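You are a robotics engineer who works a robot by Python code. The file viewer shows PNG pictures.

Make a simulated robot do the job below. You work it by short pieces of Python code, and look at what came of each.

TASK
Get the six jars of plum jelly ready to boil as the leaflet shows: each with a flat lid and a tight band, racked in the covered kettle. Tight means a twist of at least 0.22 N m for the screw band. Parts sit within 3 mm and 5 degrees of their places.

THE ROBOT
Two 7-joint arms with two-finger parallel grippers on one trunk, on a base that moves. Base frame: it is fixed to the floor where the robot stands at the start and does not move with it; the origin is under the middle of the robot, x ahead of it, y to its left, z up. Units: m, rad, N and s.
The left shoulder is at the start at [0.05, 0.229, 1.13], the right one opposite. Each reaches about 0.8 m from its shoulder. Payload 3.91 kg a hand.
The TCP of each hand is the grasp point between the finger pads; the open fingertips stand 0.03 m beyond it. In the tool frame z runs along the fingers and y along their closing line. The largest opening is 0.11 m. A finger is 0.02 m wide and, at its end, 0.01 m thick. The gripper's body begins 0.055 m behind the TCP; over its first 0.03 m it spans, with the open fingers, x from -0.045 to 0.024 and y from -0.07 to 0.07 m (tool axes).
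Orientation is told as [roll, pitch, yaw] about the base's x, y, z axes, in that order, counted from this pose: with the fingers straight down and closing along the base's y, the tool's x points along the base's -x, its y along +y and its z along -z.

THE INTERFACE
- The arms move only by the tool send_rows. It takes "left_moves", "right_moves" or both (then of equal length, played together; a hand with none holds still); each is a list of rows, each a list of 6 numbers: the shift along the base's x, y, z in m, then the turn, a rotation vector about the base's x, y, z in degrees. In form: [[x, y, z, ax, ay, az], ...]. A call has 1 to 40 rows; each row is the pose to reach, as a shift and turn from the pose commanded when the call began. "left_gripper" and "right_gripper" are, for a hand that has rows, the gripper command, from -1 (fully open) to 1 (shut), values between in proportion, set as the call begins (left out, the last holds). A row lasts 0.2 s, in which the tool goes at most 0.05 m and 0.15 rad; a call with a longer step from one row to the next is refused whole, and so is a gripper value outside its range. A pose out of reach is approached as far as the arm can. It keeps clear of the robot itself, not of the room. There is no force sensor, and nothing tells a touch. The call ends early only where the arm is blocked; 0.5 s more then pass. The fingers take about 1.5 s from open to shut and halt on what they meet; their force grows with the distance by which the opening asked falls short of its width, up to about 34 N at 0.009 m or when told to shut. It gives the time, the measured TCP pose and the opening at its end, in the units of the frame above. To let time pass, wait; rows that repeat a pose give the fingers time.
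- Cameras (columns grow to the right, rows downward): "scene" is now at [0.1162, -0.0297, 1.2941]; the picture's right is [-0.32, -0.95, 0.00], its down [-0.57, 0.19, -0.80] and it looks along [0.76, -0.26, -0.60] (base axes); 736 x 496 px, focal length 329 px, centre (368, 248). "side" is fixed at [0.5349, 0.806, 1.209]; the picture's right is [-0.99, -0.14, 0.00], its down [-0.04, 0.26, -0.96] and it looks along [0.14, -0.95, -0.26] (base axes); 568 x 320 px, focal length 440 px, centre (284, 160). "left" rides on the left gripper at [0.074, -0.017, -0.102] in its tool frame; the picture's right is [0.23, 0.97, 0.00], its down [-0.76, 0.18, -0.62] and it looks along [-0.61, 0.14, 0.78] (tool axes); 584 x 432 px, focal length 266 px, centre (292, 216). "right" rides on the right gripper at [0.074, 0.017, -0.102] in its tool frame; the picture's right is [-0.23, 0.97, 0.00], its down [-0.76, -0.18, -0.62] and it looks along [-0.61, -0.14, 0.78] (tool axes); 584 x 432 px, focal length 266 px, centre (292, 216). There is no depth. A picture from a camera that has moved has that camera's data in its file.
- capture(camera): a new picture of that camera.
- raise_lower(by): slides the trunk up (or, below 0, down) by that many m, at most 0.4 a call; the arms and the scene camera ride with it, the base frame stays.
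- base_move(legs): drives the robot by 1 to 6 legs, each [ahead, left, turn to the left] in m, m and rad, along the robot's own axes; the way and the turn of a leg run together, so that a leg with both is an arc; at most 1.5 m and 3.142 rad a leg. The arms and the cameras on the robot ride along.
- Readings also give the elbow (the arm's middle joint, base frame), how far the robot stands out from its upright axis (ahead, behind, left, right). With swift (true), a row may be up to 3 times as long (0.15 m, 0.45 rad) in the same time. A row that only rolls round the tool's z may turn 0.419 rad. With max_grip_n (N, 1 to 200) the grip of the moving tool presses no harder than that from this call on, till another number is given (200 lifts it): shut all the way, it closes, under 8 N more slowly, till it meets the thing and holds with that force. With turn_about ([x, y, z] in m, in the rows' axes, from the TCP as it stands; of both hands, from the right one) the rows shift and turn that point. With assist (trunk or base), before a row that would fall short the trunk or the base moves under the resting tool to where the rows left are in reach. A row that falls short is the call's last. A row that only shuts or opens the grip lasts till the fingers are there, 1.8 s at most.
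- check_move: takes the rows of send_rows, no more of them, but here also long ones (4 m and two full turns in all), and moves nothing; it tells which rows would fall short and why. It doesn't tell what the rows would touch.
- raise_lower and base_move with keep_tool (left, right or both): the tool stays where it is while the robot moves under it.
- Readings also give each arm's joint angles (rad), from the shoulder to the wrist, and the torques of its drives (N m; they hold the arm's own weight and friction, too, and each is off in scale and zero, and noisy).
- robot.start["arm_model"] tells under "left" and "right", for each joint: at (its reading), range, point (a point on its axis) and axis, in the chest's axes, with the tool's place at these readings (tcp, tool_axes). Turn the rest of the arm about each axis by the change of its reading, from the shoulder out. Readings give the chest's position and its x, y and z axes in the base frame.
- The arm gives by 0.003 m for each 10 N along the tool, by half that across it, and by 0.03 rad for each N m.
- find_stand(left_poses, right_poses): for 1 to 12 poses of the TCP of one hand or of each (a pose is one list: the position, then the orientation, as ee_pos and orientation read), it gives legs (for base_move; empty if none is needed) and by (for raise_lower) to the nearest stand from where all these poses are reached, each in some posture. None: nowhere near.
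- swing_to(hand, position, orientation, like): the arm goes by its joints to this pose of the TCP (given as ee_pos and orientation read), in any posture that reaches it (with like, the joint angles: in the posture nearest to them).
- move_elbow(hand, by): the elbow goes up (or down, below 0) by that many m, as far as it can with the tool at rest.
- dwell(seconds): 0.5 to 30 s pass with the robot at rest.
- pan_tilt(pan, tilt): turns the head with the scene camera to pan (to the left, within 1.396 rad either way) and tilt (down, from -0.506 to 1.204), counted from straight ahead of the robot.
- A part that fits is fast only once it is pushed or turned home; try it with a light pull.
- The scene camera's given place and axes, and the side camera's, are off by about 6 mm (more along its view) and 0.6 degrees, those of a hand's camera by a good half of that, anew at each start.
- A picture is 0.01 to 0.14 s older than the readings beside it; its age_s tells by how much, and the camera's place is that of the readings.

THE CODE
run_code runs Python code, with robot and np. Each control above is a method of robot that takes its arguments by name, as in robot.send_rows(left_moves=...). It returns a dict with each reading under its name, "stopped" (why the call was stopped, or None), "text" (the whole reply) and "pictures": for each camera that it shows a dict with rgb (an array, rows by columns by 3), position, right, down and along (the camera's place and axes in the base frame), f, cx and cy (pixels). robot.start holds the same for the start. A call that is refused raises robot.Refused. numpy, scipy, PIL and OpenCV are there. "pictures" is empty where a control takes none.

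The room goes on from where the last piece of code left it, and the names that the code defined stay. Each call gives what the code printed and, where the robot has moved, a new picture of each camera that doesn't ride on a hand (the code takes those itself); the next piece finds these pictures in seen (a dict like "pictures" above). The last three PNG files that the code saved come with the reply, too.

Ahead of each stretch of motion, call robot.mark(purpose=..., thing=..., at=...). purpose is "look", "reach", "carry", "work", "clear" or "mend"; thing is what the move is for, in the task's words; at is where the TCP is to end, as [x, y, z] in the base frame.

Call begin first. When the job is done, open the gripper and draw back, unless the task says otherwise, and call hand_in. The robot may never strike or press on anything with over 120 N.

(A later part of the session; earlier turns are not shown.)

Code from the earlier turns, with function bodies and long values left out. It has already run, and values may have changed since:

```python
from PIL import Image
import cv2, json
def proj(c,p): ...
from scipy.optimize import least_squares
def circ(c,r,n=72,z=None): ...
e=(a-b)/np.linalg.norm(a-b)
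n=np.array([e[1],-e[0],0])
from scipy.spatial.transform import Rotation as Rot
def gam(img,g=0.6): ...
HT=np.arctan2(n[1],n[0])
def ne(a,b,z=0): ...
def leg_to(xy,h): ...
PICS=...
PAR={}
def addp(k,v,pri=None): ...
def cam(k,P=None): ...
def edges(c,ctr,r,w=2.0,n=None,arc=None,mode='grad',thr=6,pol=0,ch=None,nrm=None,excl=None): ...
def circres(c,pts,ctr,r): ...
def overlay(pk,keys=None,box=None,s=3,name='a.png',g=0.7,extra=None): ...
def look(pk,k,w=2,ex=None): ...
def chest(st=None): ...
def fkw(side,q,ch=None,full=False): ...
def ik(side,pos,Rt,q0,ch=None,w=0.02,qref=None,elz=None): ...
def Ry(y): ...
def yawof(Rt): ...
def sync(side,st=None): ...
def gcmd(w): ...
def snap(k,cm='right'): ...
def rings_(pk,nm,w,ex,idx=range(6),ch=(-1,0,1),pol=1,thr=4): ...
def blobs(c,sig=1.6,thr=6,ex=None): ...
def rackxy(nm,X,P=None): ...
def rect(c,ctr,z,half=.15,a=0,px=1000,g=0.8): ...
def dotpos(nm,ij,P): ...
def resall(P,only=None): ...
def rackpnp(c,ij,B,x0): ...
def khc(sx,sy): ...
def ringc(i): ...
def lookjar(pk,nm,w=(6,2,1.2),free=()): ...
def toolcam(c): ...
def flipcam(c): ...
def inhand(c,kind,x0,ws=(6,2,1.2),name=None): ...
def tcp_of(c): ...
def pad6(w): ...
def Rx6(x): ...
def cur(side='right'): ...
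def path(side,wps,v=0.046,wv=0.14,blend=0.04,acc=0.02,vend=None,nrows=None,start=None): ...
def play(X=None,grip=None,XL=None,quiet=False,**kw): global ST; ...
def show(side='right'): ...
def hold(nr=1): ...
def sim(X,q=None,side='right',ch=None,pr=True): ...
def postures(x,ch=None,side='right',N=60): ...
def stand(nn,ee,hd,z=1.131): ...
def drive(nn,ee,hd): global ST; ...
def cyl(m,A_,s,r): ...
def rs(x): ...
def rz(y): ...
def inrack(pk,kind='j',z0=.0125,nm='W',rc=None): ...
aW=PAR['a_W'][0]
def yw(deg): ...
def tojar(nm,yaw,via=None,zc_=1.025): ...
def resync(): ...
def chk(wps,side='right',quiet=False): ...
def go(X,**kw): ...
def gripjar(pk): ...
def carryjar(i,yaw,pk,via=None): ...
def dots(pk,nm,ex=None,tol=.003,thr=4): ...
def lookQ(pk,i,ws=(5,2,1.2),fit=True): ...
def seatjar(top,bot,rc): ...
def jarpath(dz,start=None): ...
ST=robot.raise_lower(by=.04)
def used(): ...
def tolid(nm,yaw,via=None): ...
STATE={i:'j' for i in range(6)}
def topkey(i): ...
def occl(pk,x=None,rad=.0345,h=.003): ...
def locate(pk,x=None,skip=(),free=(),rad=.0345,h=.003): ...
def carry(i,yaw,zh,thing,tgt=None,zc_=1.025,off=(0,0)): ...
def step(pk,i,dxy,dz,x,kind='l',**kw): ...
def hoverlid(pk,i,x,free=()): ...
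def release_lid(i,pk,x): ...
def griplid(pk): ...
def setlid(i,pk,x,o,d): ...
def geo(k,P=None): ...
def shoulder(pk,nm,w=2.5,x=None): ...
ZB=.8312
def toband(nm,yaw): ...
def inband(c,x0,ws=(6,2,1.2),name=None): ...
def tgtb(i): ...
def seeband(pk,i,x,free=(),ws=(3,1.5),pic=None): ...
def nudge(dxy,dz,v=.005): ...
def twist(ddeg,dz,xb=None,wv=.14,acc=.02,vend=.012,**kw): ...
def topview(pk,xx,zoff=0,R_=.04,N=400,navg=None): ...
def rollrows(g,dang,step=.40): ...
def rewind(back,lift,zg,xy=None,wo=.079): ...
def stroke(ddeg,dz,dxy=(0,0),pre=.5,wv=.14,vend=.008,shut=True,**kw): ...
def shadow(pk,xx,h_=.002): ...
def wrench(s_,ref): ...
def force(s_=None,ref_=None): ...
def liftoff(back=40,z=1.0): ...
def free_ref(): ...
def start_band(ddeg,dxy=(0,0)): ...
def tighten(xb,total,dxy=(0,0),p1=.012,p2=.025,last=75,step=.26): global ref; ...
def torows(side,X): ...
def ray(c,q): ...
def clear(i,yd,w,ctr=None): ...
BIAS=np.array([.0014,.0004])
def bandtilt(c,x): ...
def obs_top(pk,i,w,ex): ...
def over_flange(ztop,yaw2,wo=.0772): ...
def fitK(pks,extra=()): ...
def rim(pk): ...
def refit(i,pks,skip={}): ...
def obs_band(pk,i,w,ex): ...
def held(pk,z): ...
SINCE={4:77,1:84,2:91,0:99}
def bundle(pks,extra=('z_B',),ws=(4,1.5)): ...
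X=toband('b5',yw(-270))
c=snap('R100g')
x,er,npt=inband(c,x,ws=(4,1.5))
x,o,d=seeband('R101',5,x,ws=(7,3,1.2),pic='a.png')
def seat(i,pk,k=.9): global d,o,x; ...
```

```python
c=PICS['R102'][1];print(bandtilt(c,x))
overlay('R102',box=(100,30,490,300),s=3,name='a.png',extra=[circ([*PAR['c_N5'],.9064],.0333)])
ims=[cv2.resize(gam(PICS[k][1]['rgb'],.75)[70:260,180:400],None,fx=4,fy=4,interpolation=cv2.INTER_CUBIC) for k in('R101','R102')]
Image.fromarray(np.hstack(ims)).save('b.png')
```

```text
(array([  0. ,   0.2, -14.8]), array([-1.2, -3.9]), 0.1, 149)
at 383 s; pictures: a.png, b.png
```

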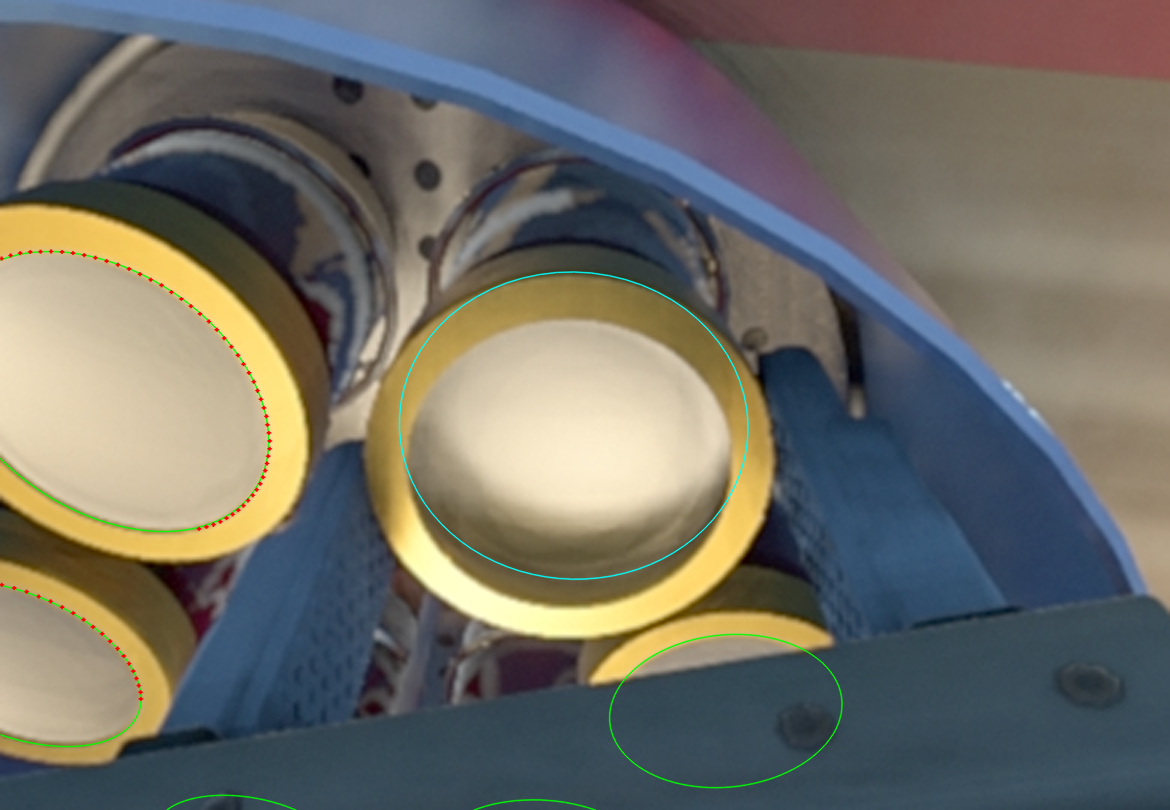

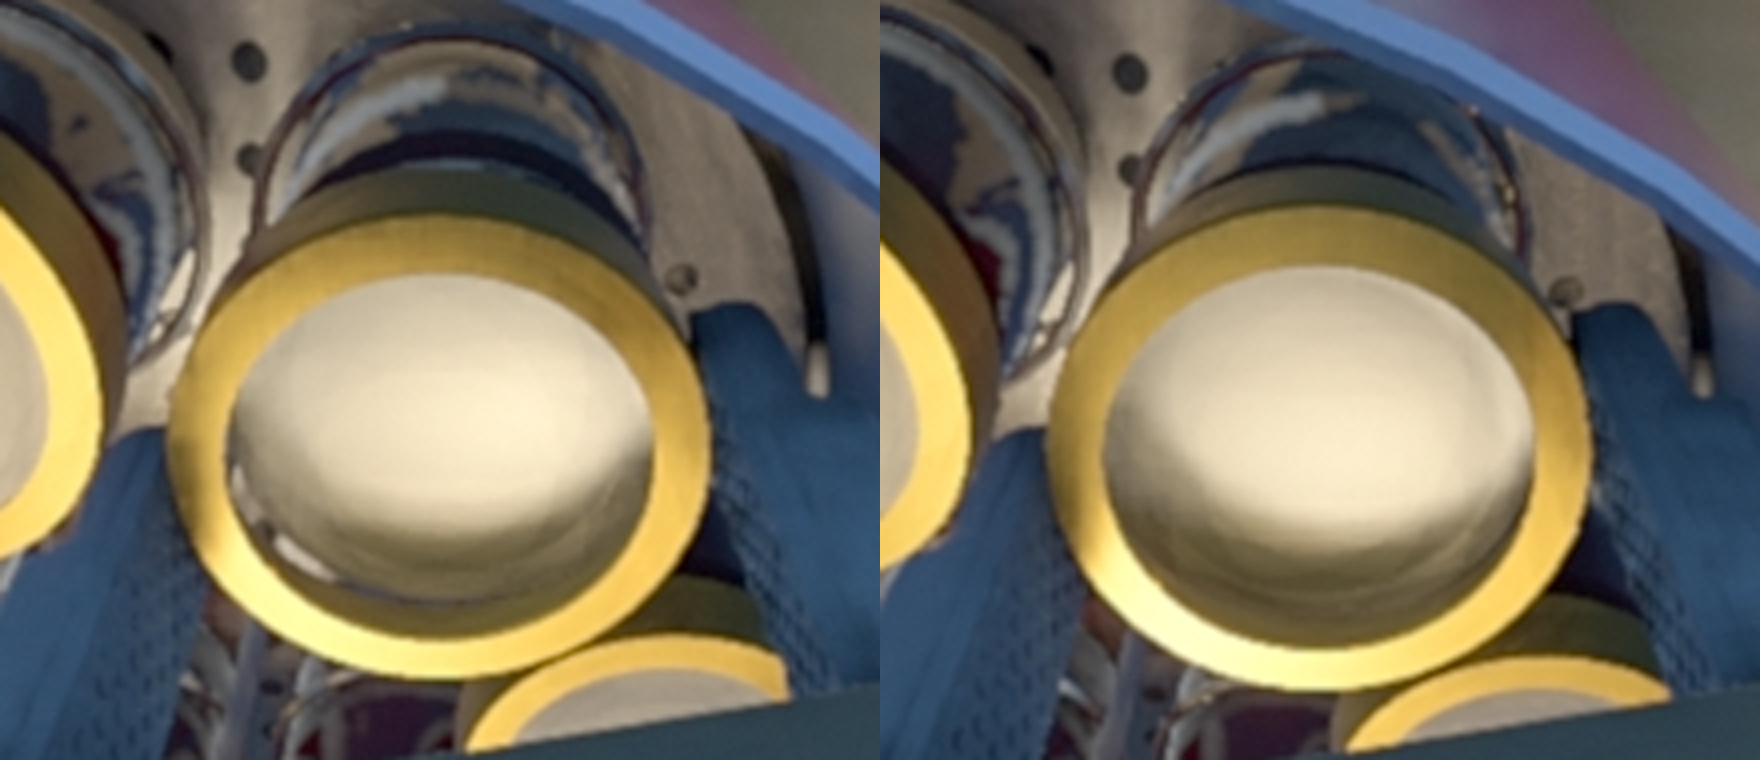

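```python
robot.mark(purpose='mend',thing='screw band',at=[float(cur()[0]),float(cur()[1]),.946])
g=cur();g[2]=.946;go(path('right',[g],v=.006,acc=.003,vend=.003));force()
c=snap('R103');bt=bandtilt(c,np.array([0,0,-.015]));print(bt);x=bt[0]/1e3
p,Rt=locate('R103',x,skip=(5,),rad=.0375,h=.016);print(p+Rt@x,tgtb(5))
overlay('R103',box=(180,70,400,260),s=5,name='a.png',extra=[circ([*PAR['c_N5'],.9064],.0333)])
```

```text
t 384.8 p [ 0.8839 -0.5199  0.9447] err mm [ 0.2 -1.8 -1.3] [-0.5 -1.4 -2.6] rot [-0.001  0.002  0.001] w 0.071 
   q [ 1.005  1.794 -1.33   1.073 -1.311  1.36   0.007] tq [ 2.34  8.79  4.89 -2.01 -0.11 -0.05  0.08] elb [ 0.5917 -0.4943  1.1947]
   force [-0.08 -0.38  1.98  0.01] tq7 net 0.013
(array([  0.1,   0.2, -15. ]), array([-1.4, -3.9]), 0.16, 146)
  located by dots 3 rim 0 tops [63, 44, 0, 0, 14] tcp-cmd [-1.1 -0.3 -2.7] pose corr [ 0.1458  1.3089  1.1978 -0.7974  0.6696 -2.9961]
[ 0.8825 -0.5187  0.9283] [ 0.8811 -0.5165]
at 385 s; pictures: scene, side, a.png
```

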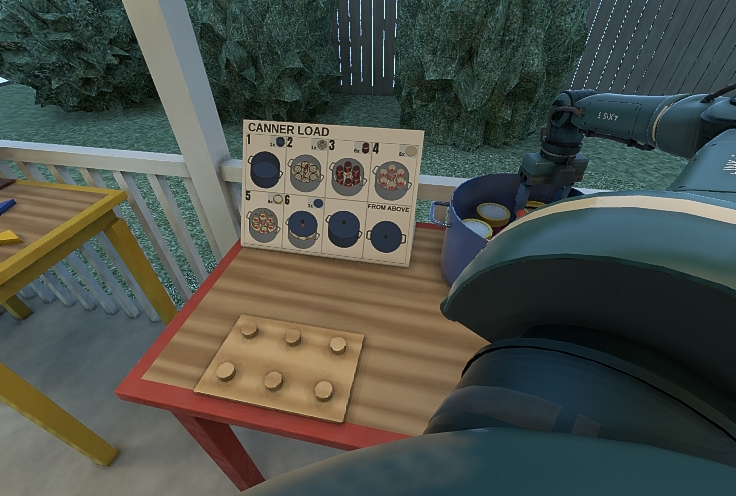

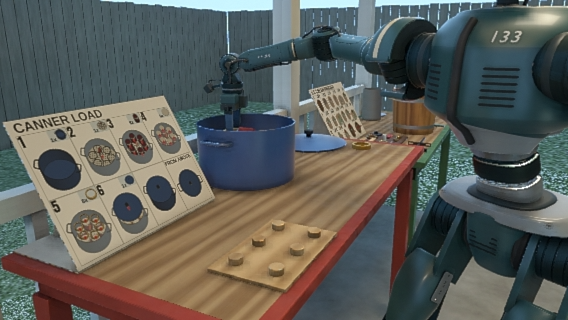

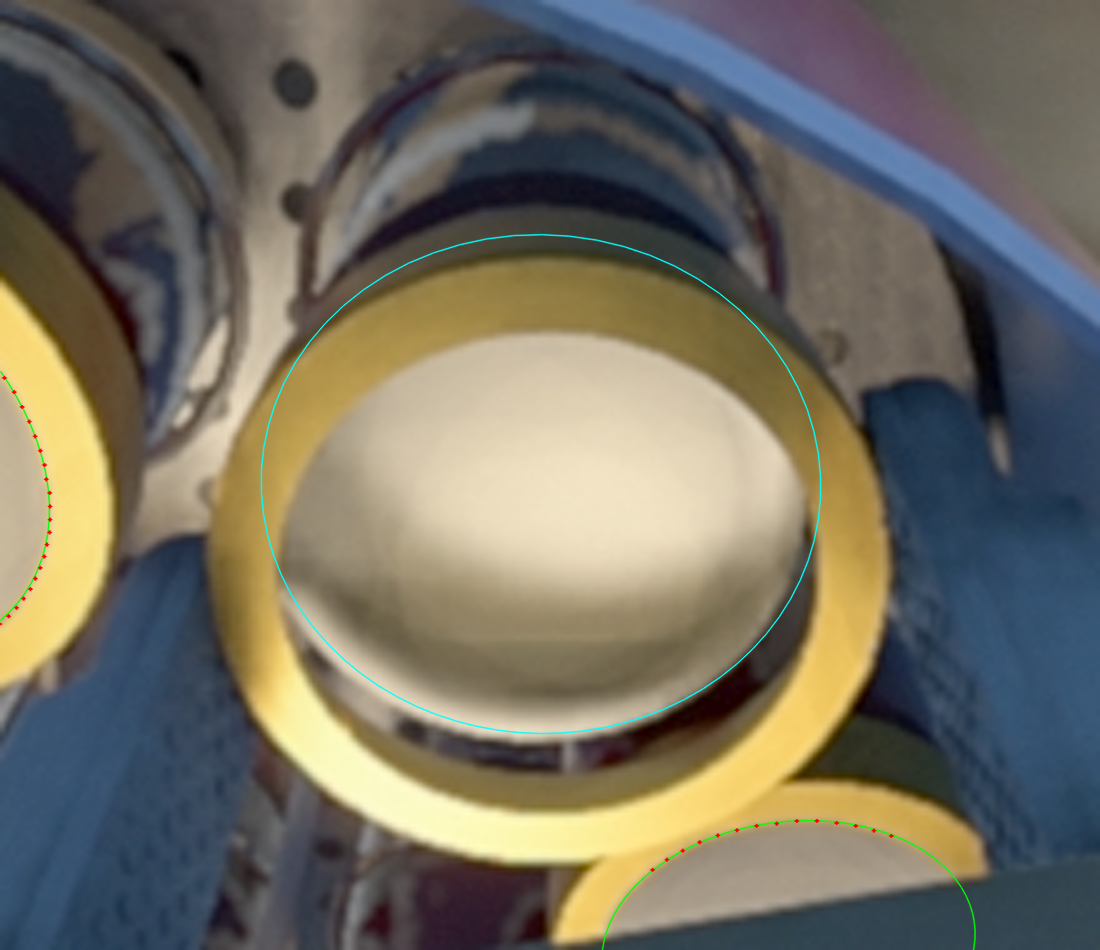

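```python
def lidthru(pk,i,xb,c0=None,ws=(4,2,1.2),name=None,avg=None):
    c=cam(pk);t=flipcam(PICS[pk][1]);H_,W_=c['rgb'].shape[:2];m=np.zeros((H_,W_),np.uint8);m2=m.copy()
    if avg is not None: c=dict(c);c['rgb']=avg
    cv2.fillConvexPoly(m,np.round(proj(t,circ(xb,.0275))-.5).astype(np.int32),1)
    cv2.fillConvexPoly(m2,np.round(proj(t,circ(xb-[0,0,.0145],.0335))-.5).astype(np.int32),1);ex=(m&m2)==0
    ctr=np.array(PAR['c_N%d'%i] if c0 is None else c0);z=PAR['z_N'][0];u=ctr-np.array(c['position'])[:2]
    for w in ws:
        pts=edges(c,[*ctr,z],.0333,w,n=240,excl=ex,thr=3,pol=-1,arc=(np.arctan2(u[1],u[0]),1.5))
        s=least_squares(lambda v:circres(c,pts,[*v,z],.0333),ctr,loss='cauchy',f_scale=.4,x_scale=.001);ctr=s.x
    if name:
        im=cv2.resize(gam(c['rgb'],.75)[70:260,180:400],None,fx=5,fy=5,interpolation=cv2.INTER_CUBIC)
        cv2.polylines(im,[np.round(((proj(c,circ([*ctr,z],.0333,90))-[180,70])*5-.5)*16).astype(np.int32)],True,(0,255,0),1,cv2.LINE_AA,4)
        for q in pts: cv2.circle(im,tuple(int(v) for v in np.round(((q-[180,70])*5-.5)*16)),24,(255,0,0),-1,cv2.LINE_AA,4)
        Image.fromarray(im).save(name)
    return ctr,len(pts),round(float(np.median(np.abs(s.fun))),2)
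print(PAR['z_N'],PAR['c_N5'],PAR['c_Q5b'],ringc(5))
print(lidthru('R103',5,x,c0=[.8794,-.5154],name='a.png'))
print(lidthru('R101',5,np.array([.0005,.0001,-.0156]),name='b.png'))
```

```text
[0.9064] [ 0.8807 -0.517 ] [ 0.8816 -0.5157] [ 0.8815 -0.5167]
(array([ 0.8799, -0.5156]), 100, 0.18)
(array([ 0.8804, -0.5133]), 59, 0.42)
at 385 s; pictures: a.png, b.png
```

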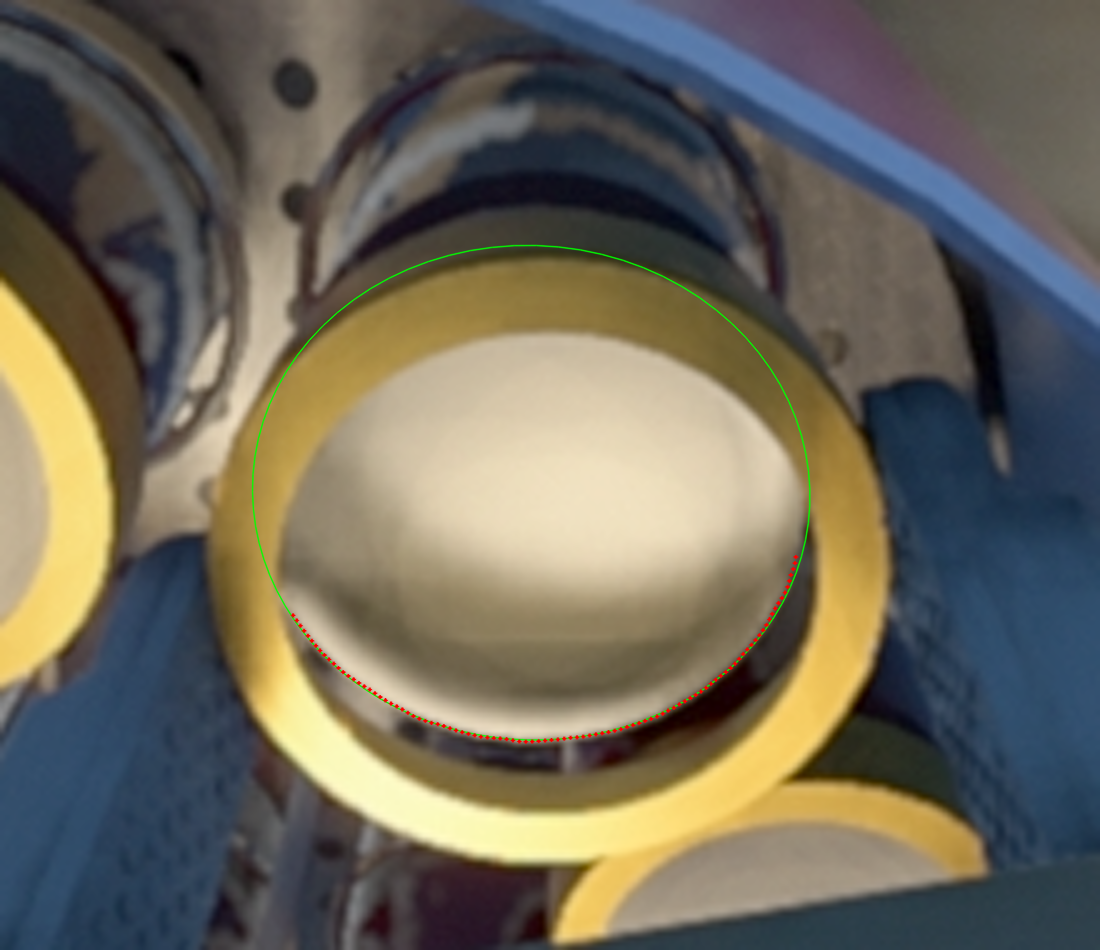

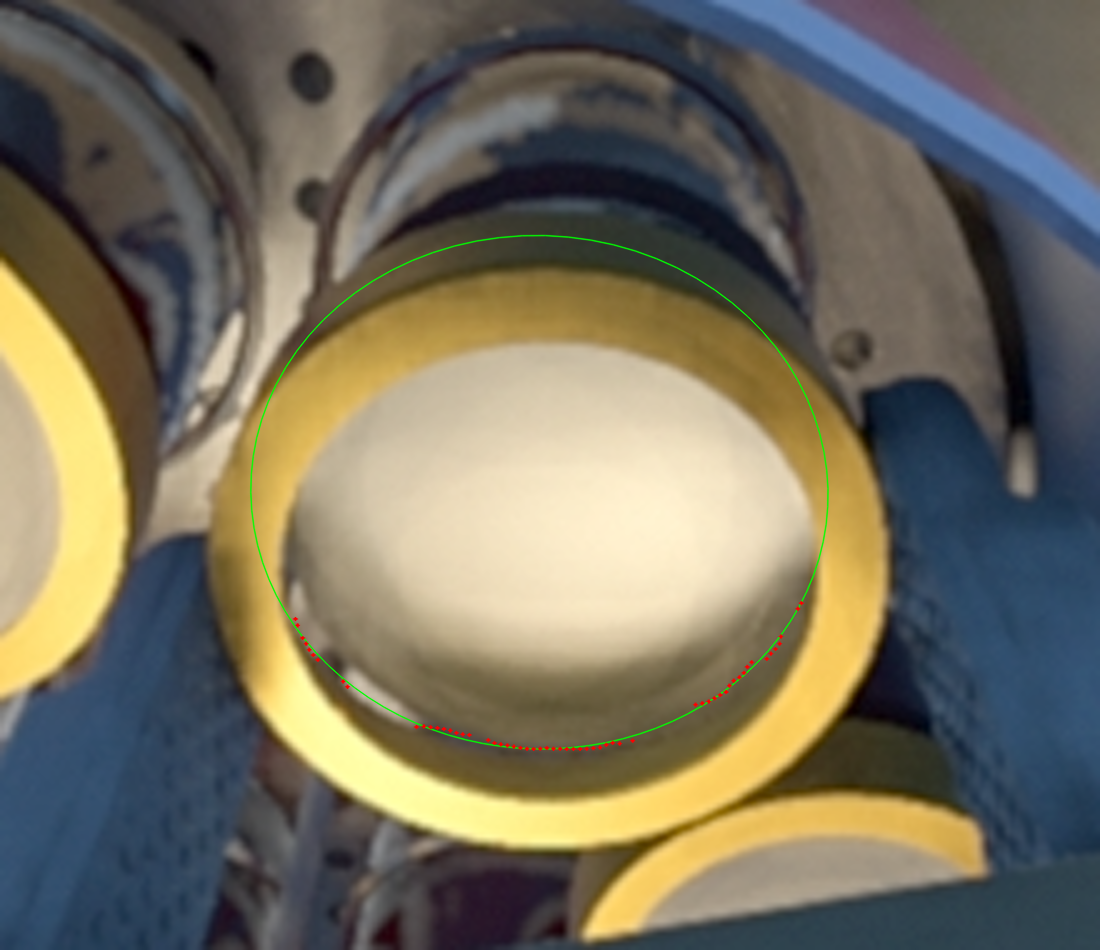

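```python
def Rfl(g): return Rot.from_rotvec([g[4],g[5],0]).as_matrix()@rz(g[3])
def seeband2(pk,i,name=None,c0=None):
    global x,o,lt
    c=snap(pk);bt=bandtilt(c,x);x=bt[0]/1e3;p,Rt=locate(pk,x,skip=(i,),rad=.0375,h=.016);o=p+Rt@x
    nb=Rt@Rot.from_rotvec(np.r_[np.radians(bt[1]),0]).as_matrix()[:,2]
    print('band',bt,'top',o,'lean deg',np.degrees(nb[:2]).round(1));lt=np.radians(bt[1])
    if c0 is not None:
        L=lidthru(pk,i,x,c0=c0,ws=(3,1.5),name=name);print('lid',L,'band-lid mm',(o[:2]-.015*nb[:2]-L[0])*1e3);return L[0]
lt=np.radians(bt[1]);T5=np.array([.8803,-.5156]);o=p+Rt@x
g=cur();h=g.copy();h[4:]=(rz(g[3])@np.r_[-lt,0])[:2]
h[:3]+=(np.r_[T5,.9255]-o)-(Rfl(h)@x-Rfl(g)@x)
go(path('right',[h],v=.004,wv=.025,acc=.002,vend=.002))
L=seeband2('R104',5,'a.png',c0=[.8799,-.5156])
```

```text
t 386.1 p [ 0.8815 -0.5164  0.9423] err mm [ 1.  -1.7 -0.9] [-0.2 -1.6 -1.7] rot [0.003 0.002 0.001] w 0.071 
   q [ 1.004  1.855 -1.365  1.192 -1.321  1.25   0.066] tq [ 2.11  8.75  4.99 -1.94 -0.04 -0.24  0.1 ] elb [ 0.577  -0.5008  1.2033]
  located by dots 6 rim 0 tops [65, 38, 0, 0, 0] tcp-cmd [-1.1 -0.5 -2. ] pose corr [ 0.6595  0.3305  1.4318  0.0396  1.3209 -2.4649]
band (array([  0. ,   0.2, -14.9]), array([-1.3, -3.8]), 0.13, 146) top [ 0.8803 -0.5157  0.9263] lean deg [-0.1 -0.2]
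lid (array([ 0.8798, -0.5153]), 52, 0.14) band-lid mm [ 0.5927 -0.3434]
at 386 s; pictures: scene, side, a.png
```

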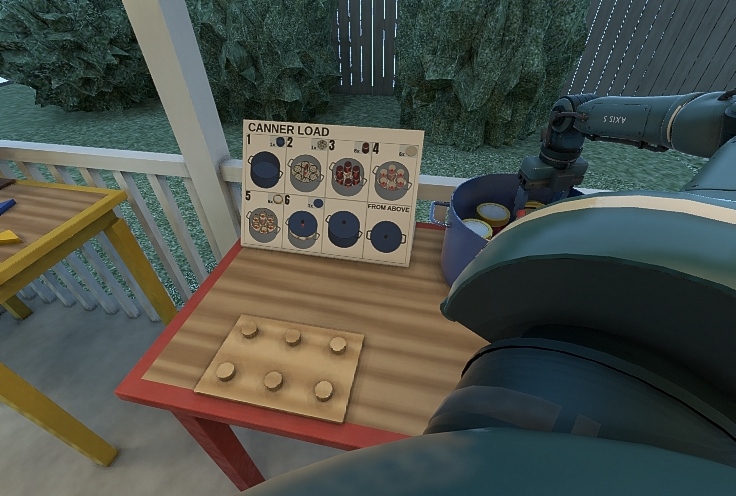

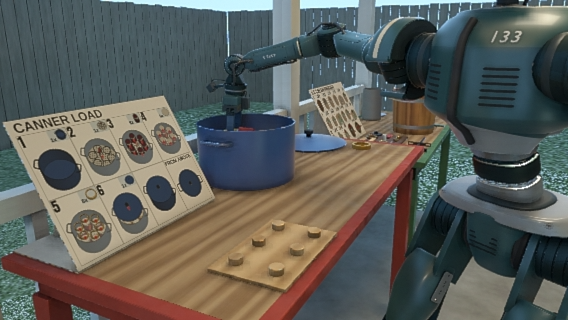

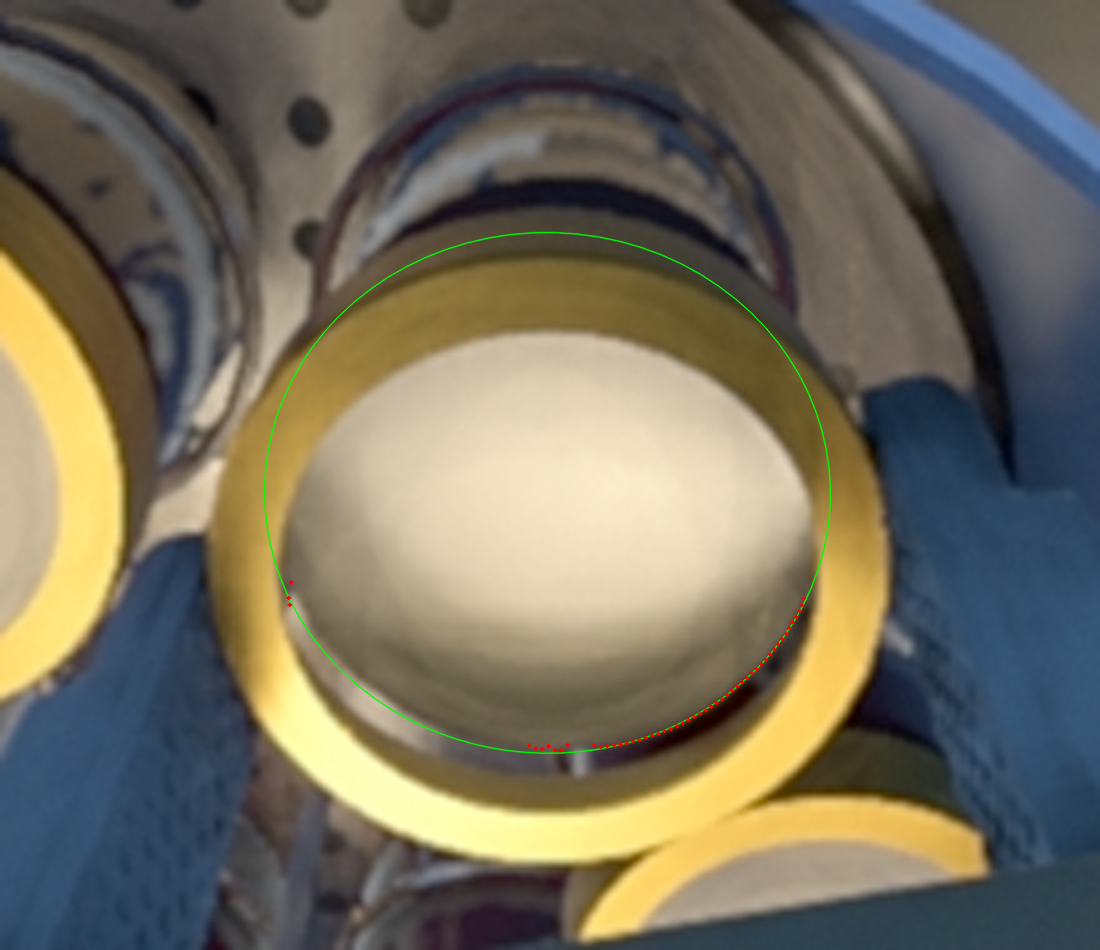

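```python
ref=np.array(ST['right_joint torques'])
nudge(np.zeros(2),-.0075);show();F=force();seeband2('R105',5)
assert o[2]<.9203 and abs(np.degrees(lt[1])+3.8)<.8
nudge(np.array([.0004,0]),.9149-.003-o[2]);show();F=force();seeband2('R106',5)
overlay('R106',box=(180,70,400,260),s=5,name='a.png')
```

```text
t 386.9 p [ 0.8811 -0.5157  0.9348] err mm [ 0.6 -1.  -0.9] [-0.2 -1.  -1.7] rot [0.005 0.002 0.001] w 0.071 
   q [ 1.     1.848 -1.384  1.19  -1.312  1.229  0.065] tq [ 1.2   8.24  5.08 -2.15 -0.12 -0.27  0.09] elb [ 0.5779 -0.505   1.2028]
   force [ 0.29 -0.42 -0.94  0.01] tq7 net 0.023
  located by dots 6 rim 0 tops [68, 38, 0, 0, 0] tcp-cmd [-1.2  0.4 -2.5] pose corr [-0.0746  0.7476  0.1511 -0.1856  0.807  -2.7377]
band (array([ -0. ,   0.2, -14.7]), array([-1.1, -3.8]), 0.11, 150) top [ 0.8802 -0.5148  0.9185] lean deg [-0. -0.]
t 387.8 p [ 0.8804 -0.5144  0.9284] err mm [-0.5  0.3 -0.6] [-0.6 -0.4 -0.7] rot [-0.     0.003  0.005] w 0.071 
   q [ 0.995  1.841 -1.395  1.189 -1.311  1.215  0.068] tq [ 1.14  8.    5.18 -1.87 -0.13 -0.3   0.1 ] elb [ 0.5787 -0.5017  1.1998]
   force [ 0.48 -0.34 -1.27  0.01] tq7 net 0.033
  located by dots 5 rim 0 tops [69, 36, 0, 0, 0] tcp-cmd [-1.6  0.7 -0.3] pose corr [-0.4944  0.7103  1.2939 -0.2886  0.6939 -2.8778]
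band (array([ -0.1,   0.2, -14.6]), array([-1. , -3.7]), 0.1, 156) top [ 0.8804 -0.5146  0.9141] lean deg [-0.1  0.3]
at 388 s; pictures: scene, side, a.png
```

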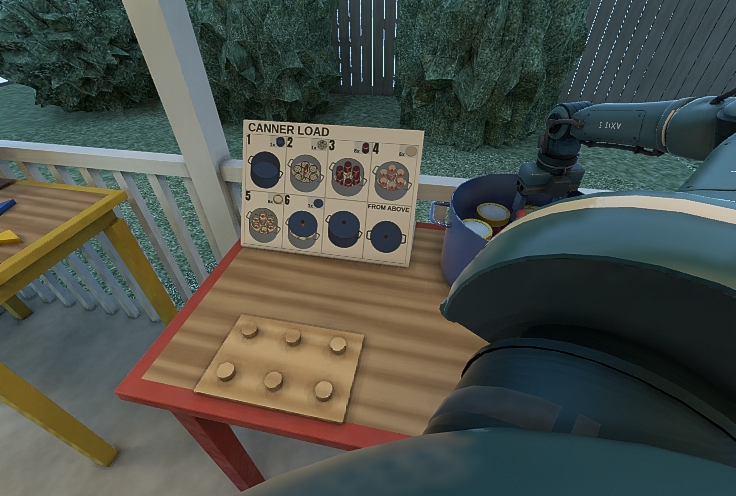

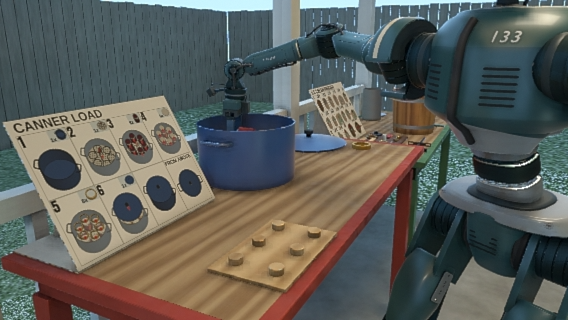

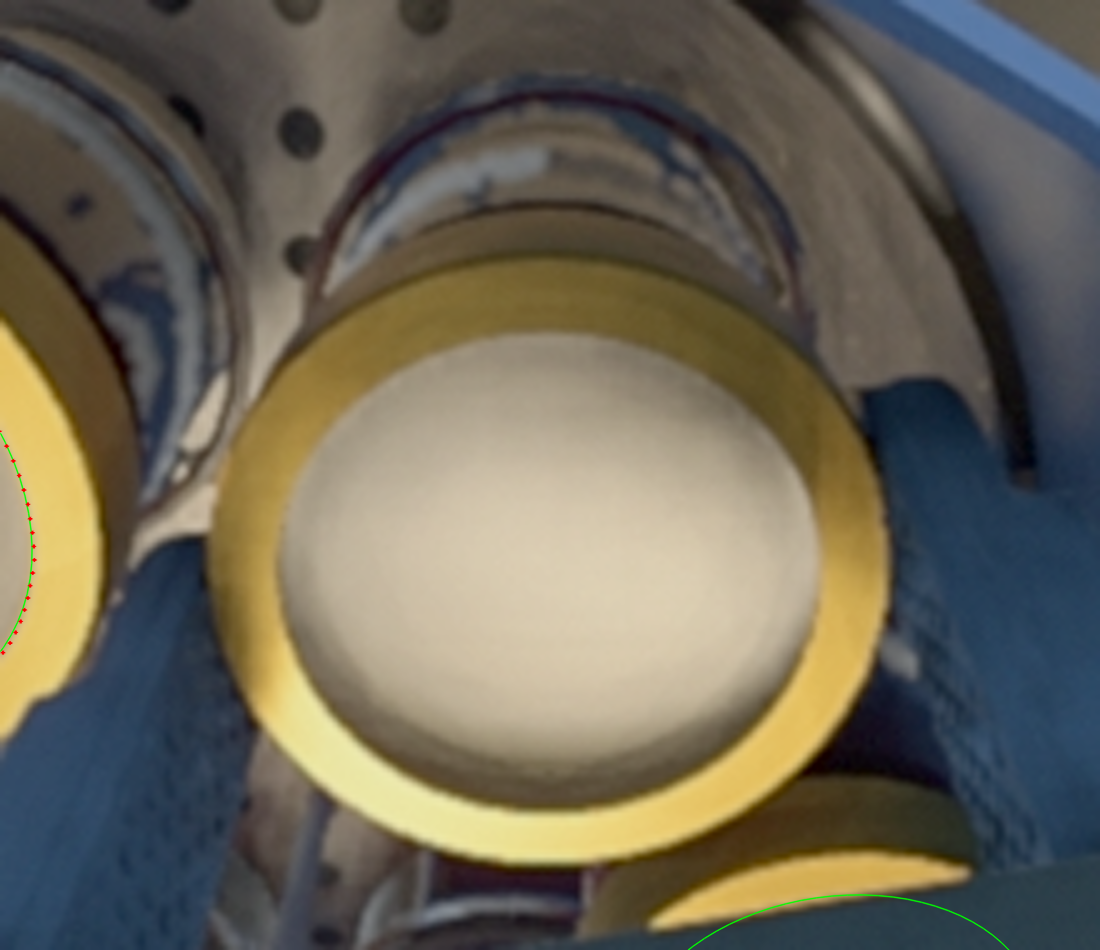

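```python
robot.mark(purpose='work',thing='screw band',at=[.8815,-.5165,.939])
g=cur();oc=g[:3]+Rfl(g)@x;tl=rz(g[3]).T@np.r_[g[4:],0]
h=g.copy();h[3]-=np.radians(108);X=path('right',[h],v=.046,wv=.135,acc=.015,vend=.015);N=len(X);k=np.arange(1,N+1)
dz=-.005*np.minimum(1,k/3)+.0015*np.clip((k-N+3)/3,0,1)-.0012*k/N
for j,r_ in enumerate(X):
    r_[4:]=(rz(r_[3])@tl)[:2];r_[:3]=oc+np.r_[np.array([.0006,-.0009])*min(1,(j+1)/4),dz[j]]-Rfl(r_)@x
go(X);force();seeband2('R107',5)
assert ST['right_width']>.0695 and o[2]<.9155
g=cur();a=g.copy();a[2]+=.004;b=g.copy();b[:2]=(g[:3]+Rfl(g)@x)[:2];b[2]=.9135+.034;b[4:]=0
go(np.vstack([hold(1),path('right',[a,b],v=.012,wv=.05,acc=.006,vend=.008,blend=.002)]),grip=gcmd(.078),quiet=True)
go(rollrows(cur(),yw(-2)-cur()[3]),grip=gcmd(.057))
x,o,d=seeband('R108',5,np.array([0,0,-.034]),ws=(6,2,1.2),pic='a.png');print(o,ringc(5),ST["right joints allow a turn about the tool's z of"],bandtilt(PICS['R108'][1],x))
```

```text
t 391.5 p [ 0.8842 -0.5144  0.9273] err mm [0.7 0.9 3. ] [ 0.1 -0.6  3.9] rot [-0.001 -0.008  0.002] w 0.071 
   q [ 0.939  1.758 -1.312  1.072 -1.349  1.349  1.932] tq [ 0.53  8.54  2.97 -1.61 -0.07  0.23  0.12] elb [ 0.5985 -0.4882  1.1879]
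   force [-2.73 -0.67 -4.78 -0.02] tq7 net 0.053
  located by dots 7 rim 12 tops [0, 0, 0, 21, 48] tcp-cmd [-1.6 -0.5  2.9] pose corr [ 0.397  -1.7243 -0.8408  0.3239 -0.4289 -1.8245]
band (array([  0.9,   0.3, -15.3]), array([-1.9, -3.3]), 0.13, 151) top [ 0.8813 -0.5158  0.9119] lean deg [-0.7  0.9]
t 396.2 p [ 0.8828 -0.5165  0.9461] err mm [ 0.  -1.3 -1.4] [ 0.4 -1.6 -0.1] rot [-0.002 -0.002  0.01 ] w 0.0573 
   q [ 1.079  1.798 -1.365  1.091 -1.347  1.377 -2.793] tq [ 1.69  7.82  5.15 -2.15 -0.01  0.03  0.09] elb [ 0.5882 -0.5007  1.1927]
  located by dots 8 rim 16 tops [68, 0, 0, 0, 46] tcp-cmd [-1.2 -0.7 -1. ] pose corr [-0.897  -0.9722 -0.7901 -0.0291  0.8001 -0.0285]
band in hand [-0.0007  0.0003 -0.0336] 0.14 104 off mm [0.0369 0.9928] top z 0.9128 w 0.0573 tilt [-0.002  0.001]
[ 0.8811 -0.5155  0.9128] [ 0.8815 -0.5167] [5.76, -0.175] (array([ -0.9,   0.4, -33. ]), array([0.2, 0.6]), 0.15, 107)
at 396 s; pictures: scene, side, a.png
```

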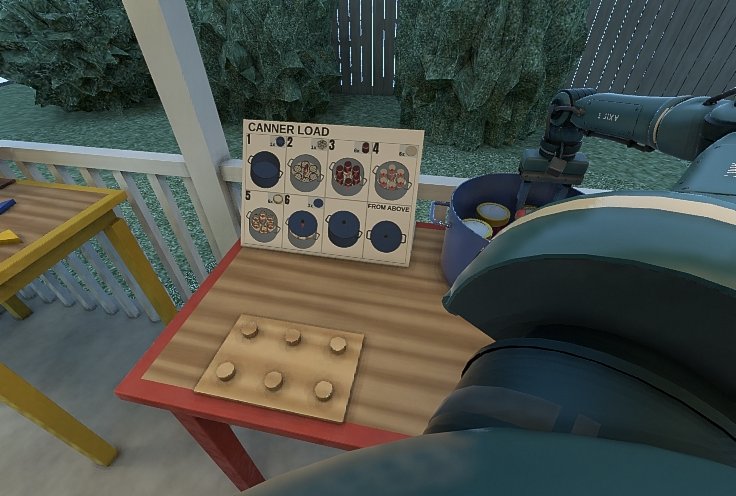

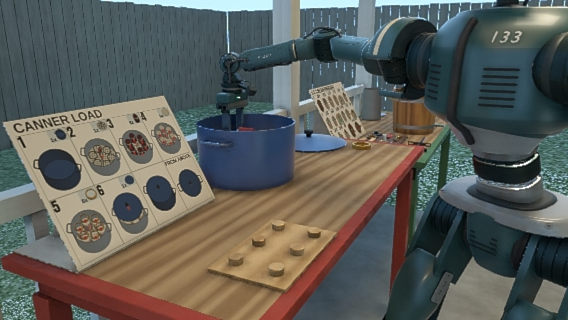

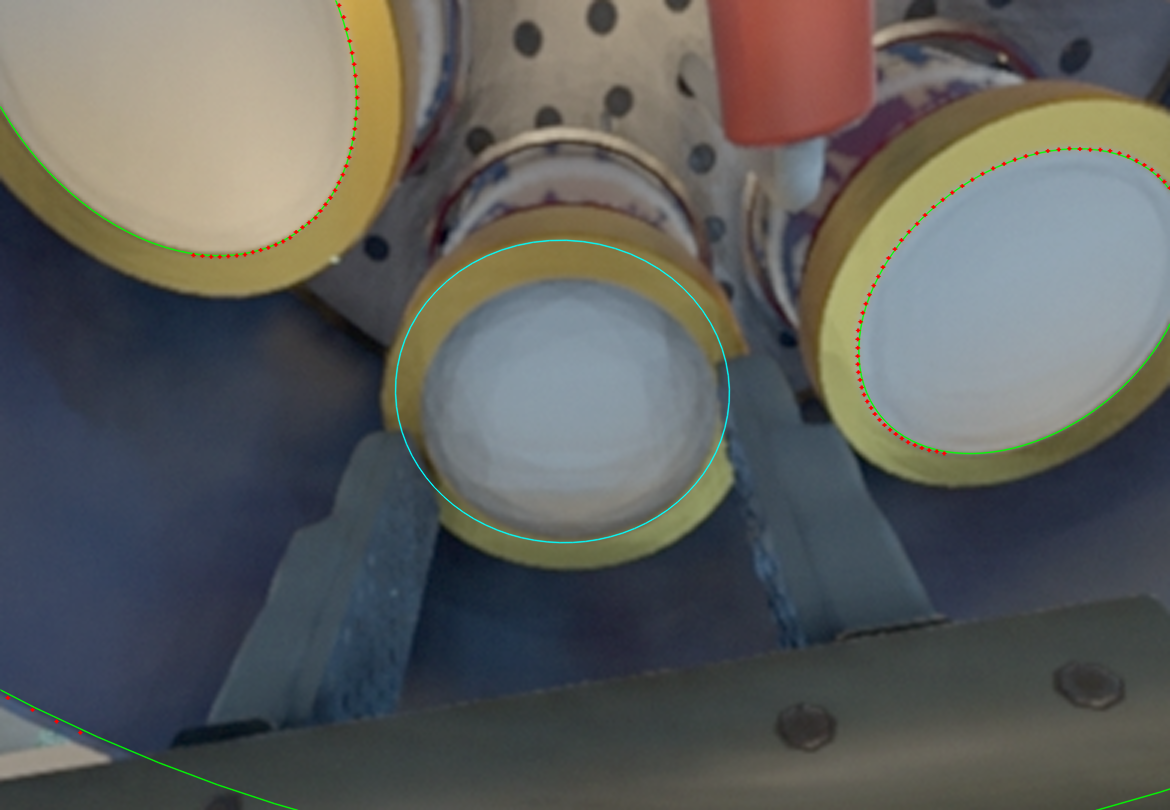

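```python
tighten(x,326,dxy=.7*(ringc(5)-o[:2])+np.array([-.001,.0002]),p2=.028)
x,o,d=seeband('R109',5,np.array([0,0,-.030]),ws=(5,2,1.2),pic='a.png');print(o,ringc(5))
```

```text
rows 5 18 12
t 403.6 p [ 0.8812 -0.5167  0.9385] err mm [-0.3 -1.3 27.5] [-1.  -1.5 22.7] rot [ 0.003 -0.016  0.004] w 0.0573 
   q [ 0.969  1.792 -1.358  1.075 -1.265  1.295  2.875] tq [-7.34 -6.31 -8.55  1.96  0.13 -0.23  0.42] elb [ 0.5914 -0.4922  1.1943]
   force [  1.68   0.02 -53.03  -0.35] tq7 net 0.353
  located by dots 14 rim 17 tops [19, 38, 0, 0, 39] tcp-cmd [-3.5 -1.6 27.5] pose corr [-0.7834 -1.6309 -1.5122 -1.6969  1.0866 -1.1792]
band in hand [-0.0001 -0.0004 -0.0303] 0.25 104 off mm [-2.5899 -0.7862] top z 0.9082 w 0.0573 tilt [-0.014 -0.003]
[ 0.8785 -0.5173  0.9082] [ 0.8815 -0.5167]
at 404 s; pictures: scene, side, a.png
```

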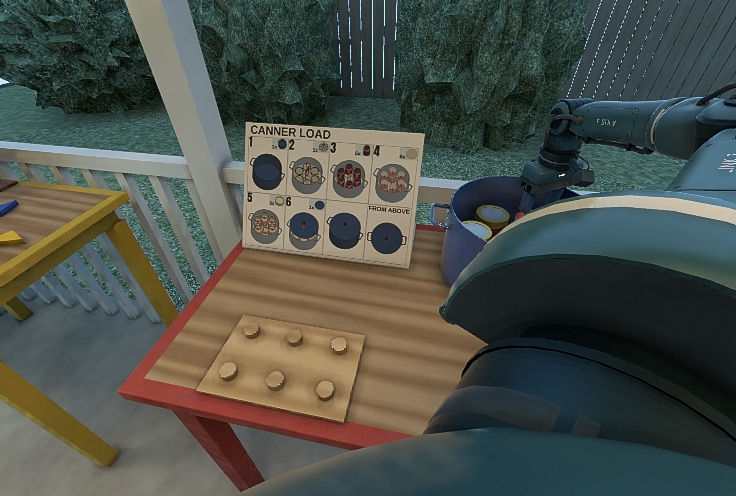

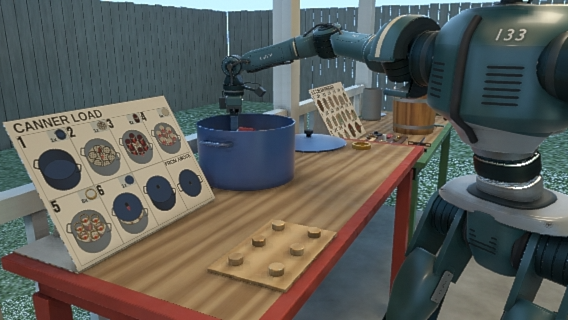

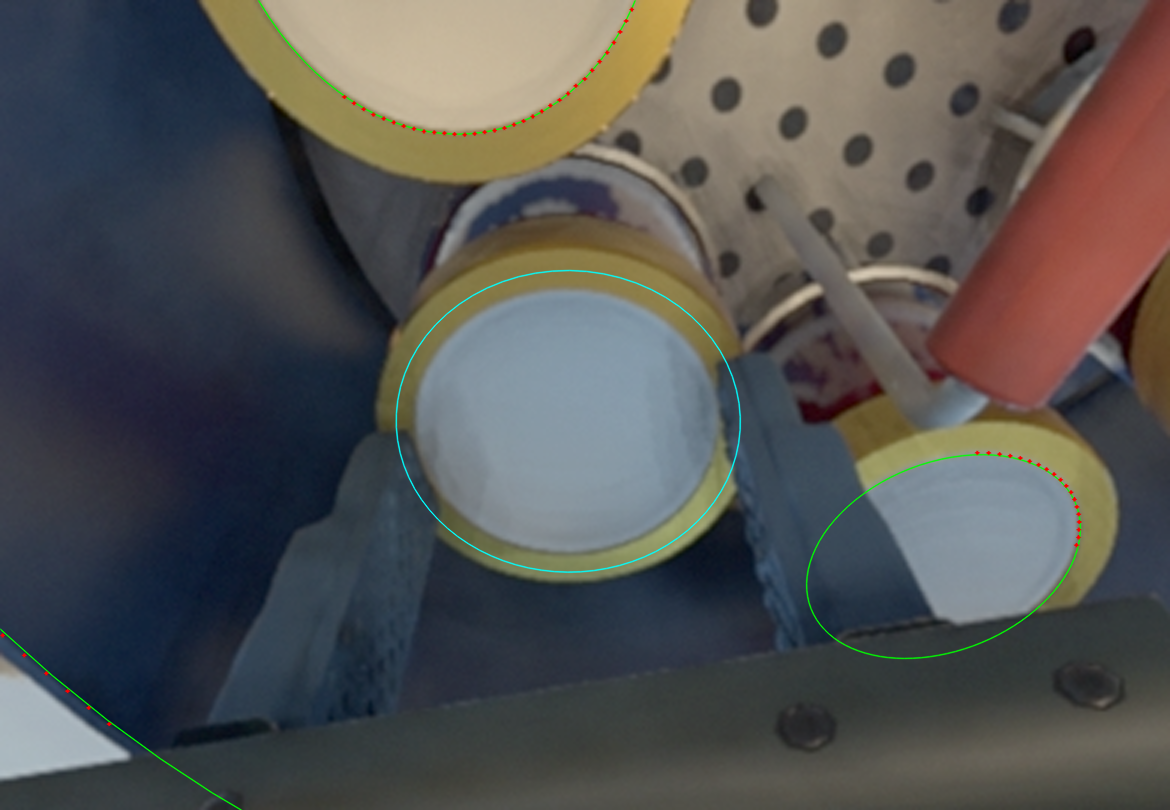

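```python
g=cur();X=np.tile(g,(6,1));X[:,0]+=.002*np.array([.4,.8,1,1,1,1]);X[:,1]+=.0004;X[:,3]-=np.radians(5.2)*np.array([0,.1,.35,.65,.9,1])
go(X);force()
x,o,d=seeband('R110',5,x,ws=(3,1.2));print(o,ringc(5))
```

```text
t 405.0 p [ 0.8813 -0.5173  0.9379] err mm [-2.2 -2.3 26.9] [-2.6 -1.9 22.5] rot [ 0.006 -0.012  0.003] w 0.0573 
   q [ 0.96   1.787 -1.351  1.065 -1.26   1.299  2.958] tq [-6.71 -5.94 -8.04  2.12 -0.05 -0.7   0.43] elb [ 0.597  -0.4909  1.196 ]
   force [  3.88  -0.78 -52.59  -0.35] tq7 net 0.363
  located by dots 16 rim 15 tops [22, 33, 0, 0, 38] tcp-cmd [-4.6 -2.  27.5] pose corr [-0.6218 -1.1192 -1.67   -1.511   1.6616 -2.741 ]
band in hand [-0.0001 -0.0004 -0.0303] 0.25 110 off mm [-1.7707 -0.7376] top z 0.9082 w 0.0573 tilt [-0.013 -0.006]
[ 0.8793 -0.5172  0.9082] [ 0.8815 -0.5167]
at 405 s; pictures: scene, side
```

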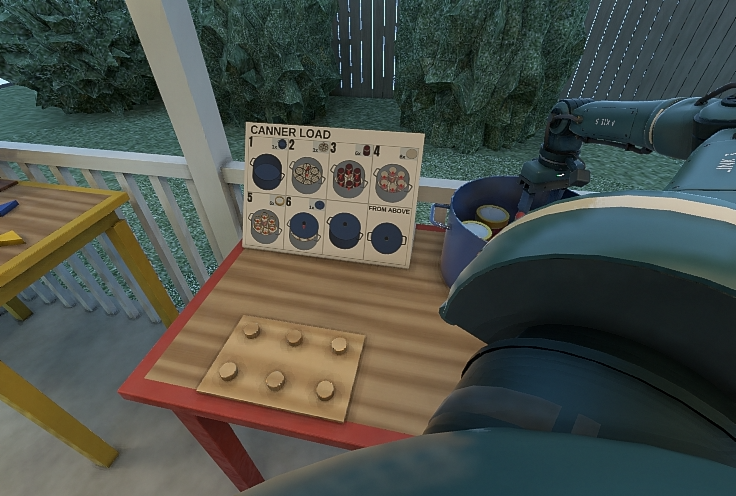

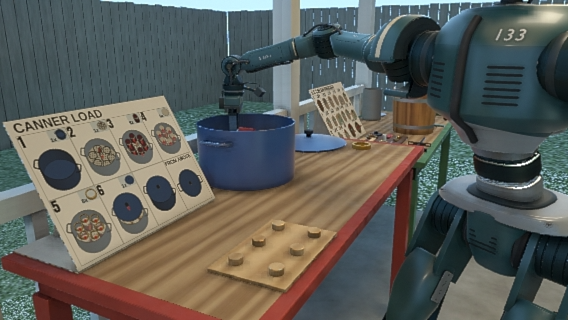

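```python
STATE[5]='b';addp('c_B5',np.array([.880,-.5172]));SINCE[5]=111
liftoff(back=55,z=1.05);c=snap('R111');locate('R111',skip=(5,));refit(5,['R111']);overlay('R111',s=2,name='b.png')
print([(round(float(v@n[:2]),3),round(float(v@e[:2]),3)) for v in(cur()[:2],PAR['c_b6'],np.array([.68,-.89]),PAR['c_K'])])
print(leg_to(ne(.33,-.07),HT+np.radians(14)))
```

```text
located by dots 17 rim 55 tops [23, 13, 36, 74, 30] tcp-cmd [-2.4  0.3 -1. ] pose corr [ 0.4772 -1.9469 -0.0325  0.1204  0.0574 -3.7618]
5 [ 0.8804 -0.5166] off ring mm [-1.0308  0.1026] [0.1676 0.1812] [42]
[(1.002, -0.206), (0.729, -0.669), (0.928, -0.627), (0.928, -0.166)]
[0.03446348784698231, -0.08773657298931593, -0.8012767112335357]
at 408 s; pictures: scene, side, b.png
```

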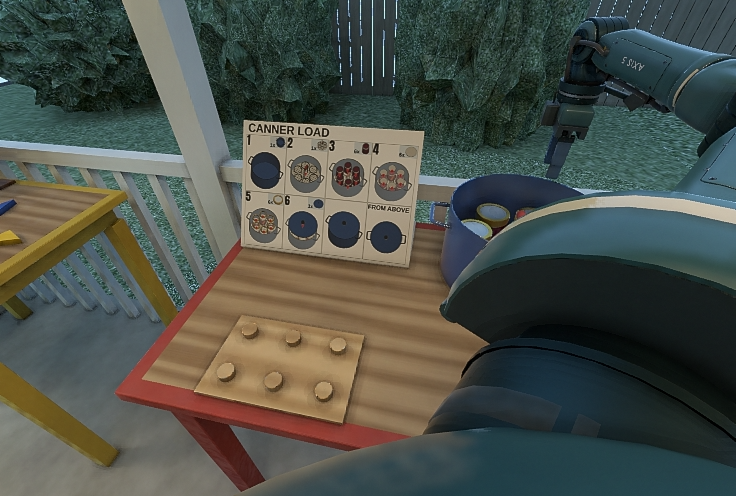

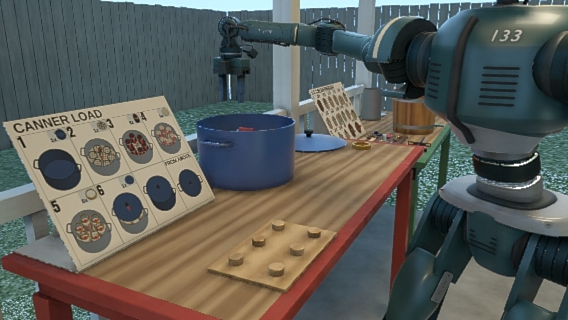

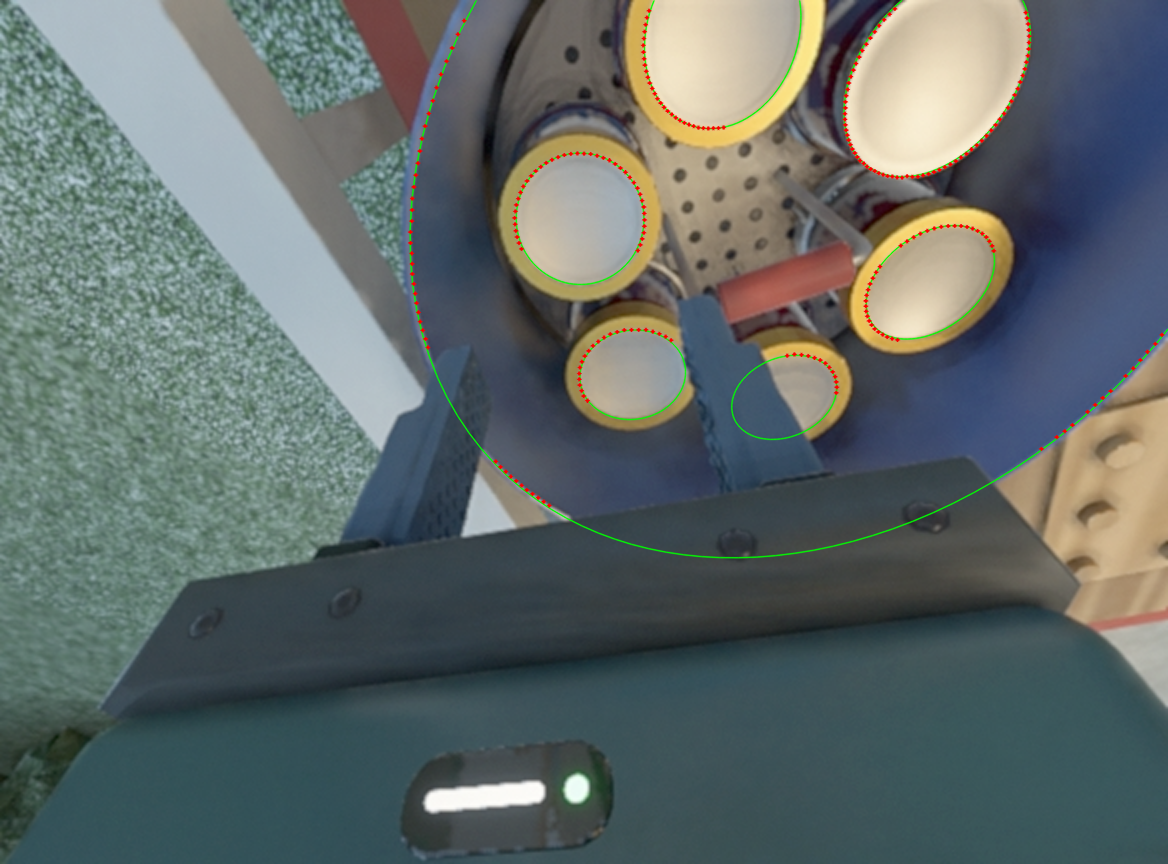

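```python
robot.mark(purpose='reach',thing='screw band',at=[float(PAR['c_b6'][0]),float(PAR['c_b6'][1]),ZB])
drive(.33,-.07,14)
c=snap('R112');Image.fromarray(cv2.resize(gam(c['rgb'],.8),None,fx=2,fy=2,interpolation=cv2.INTER_CUBIC)).save('a.png')
print(cur(),np.degrees(cur()[3]-aW))
```

```text
None [0.2888, -0.1652, -0.083] n,e 0.326 -0.066 1.1634
t 410.1 p [ 0.4439 -0.9258  1.0489] err mm [ 0.5  0.1 -1.2] [ 0.2  0.3 -1.5] rot [-0.    -0.003  0.004] w 0.0573 
   q [ 0.986  1.824 -0.965  1.063 -1.466  1.667  2.04 ] tq [ 1.39  8.2   5.18 -0.91 -0.18 -0.01  0.1 ] elb [ 0.2515 -0.6986  1.2074]
[ 0.4434 -0.9259  1.0501 -5.9777  0.      0.    ] -324.058554220602
at 410 s; pictures: scene, side, a.png
```

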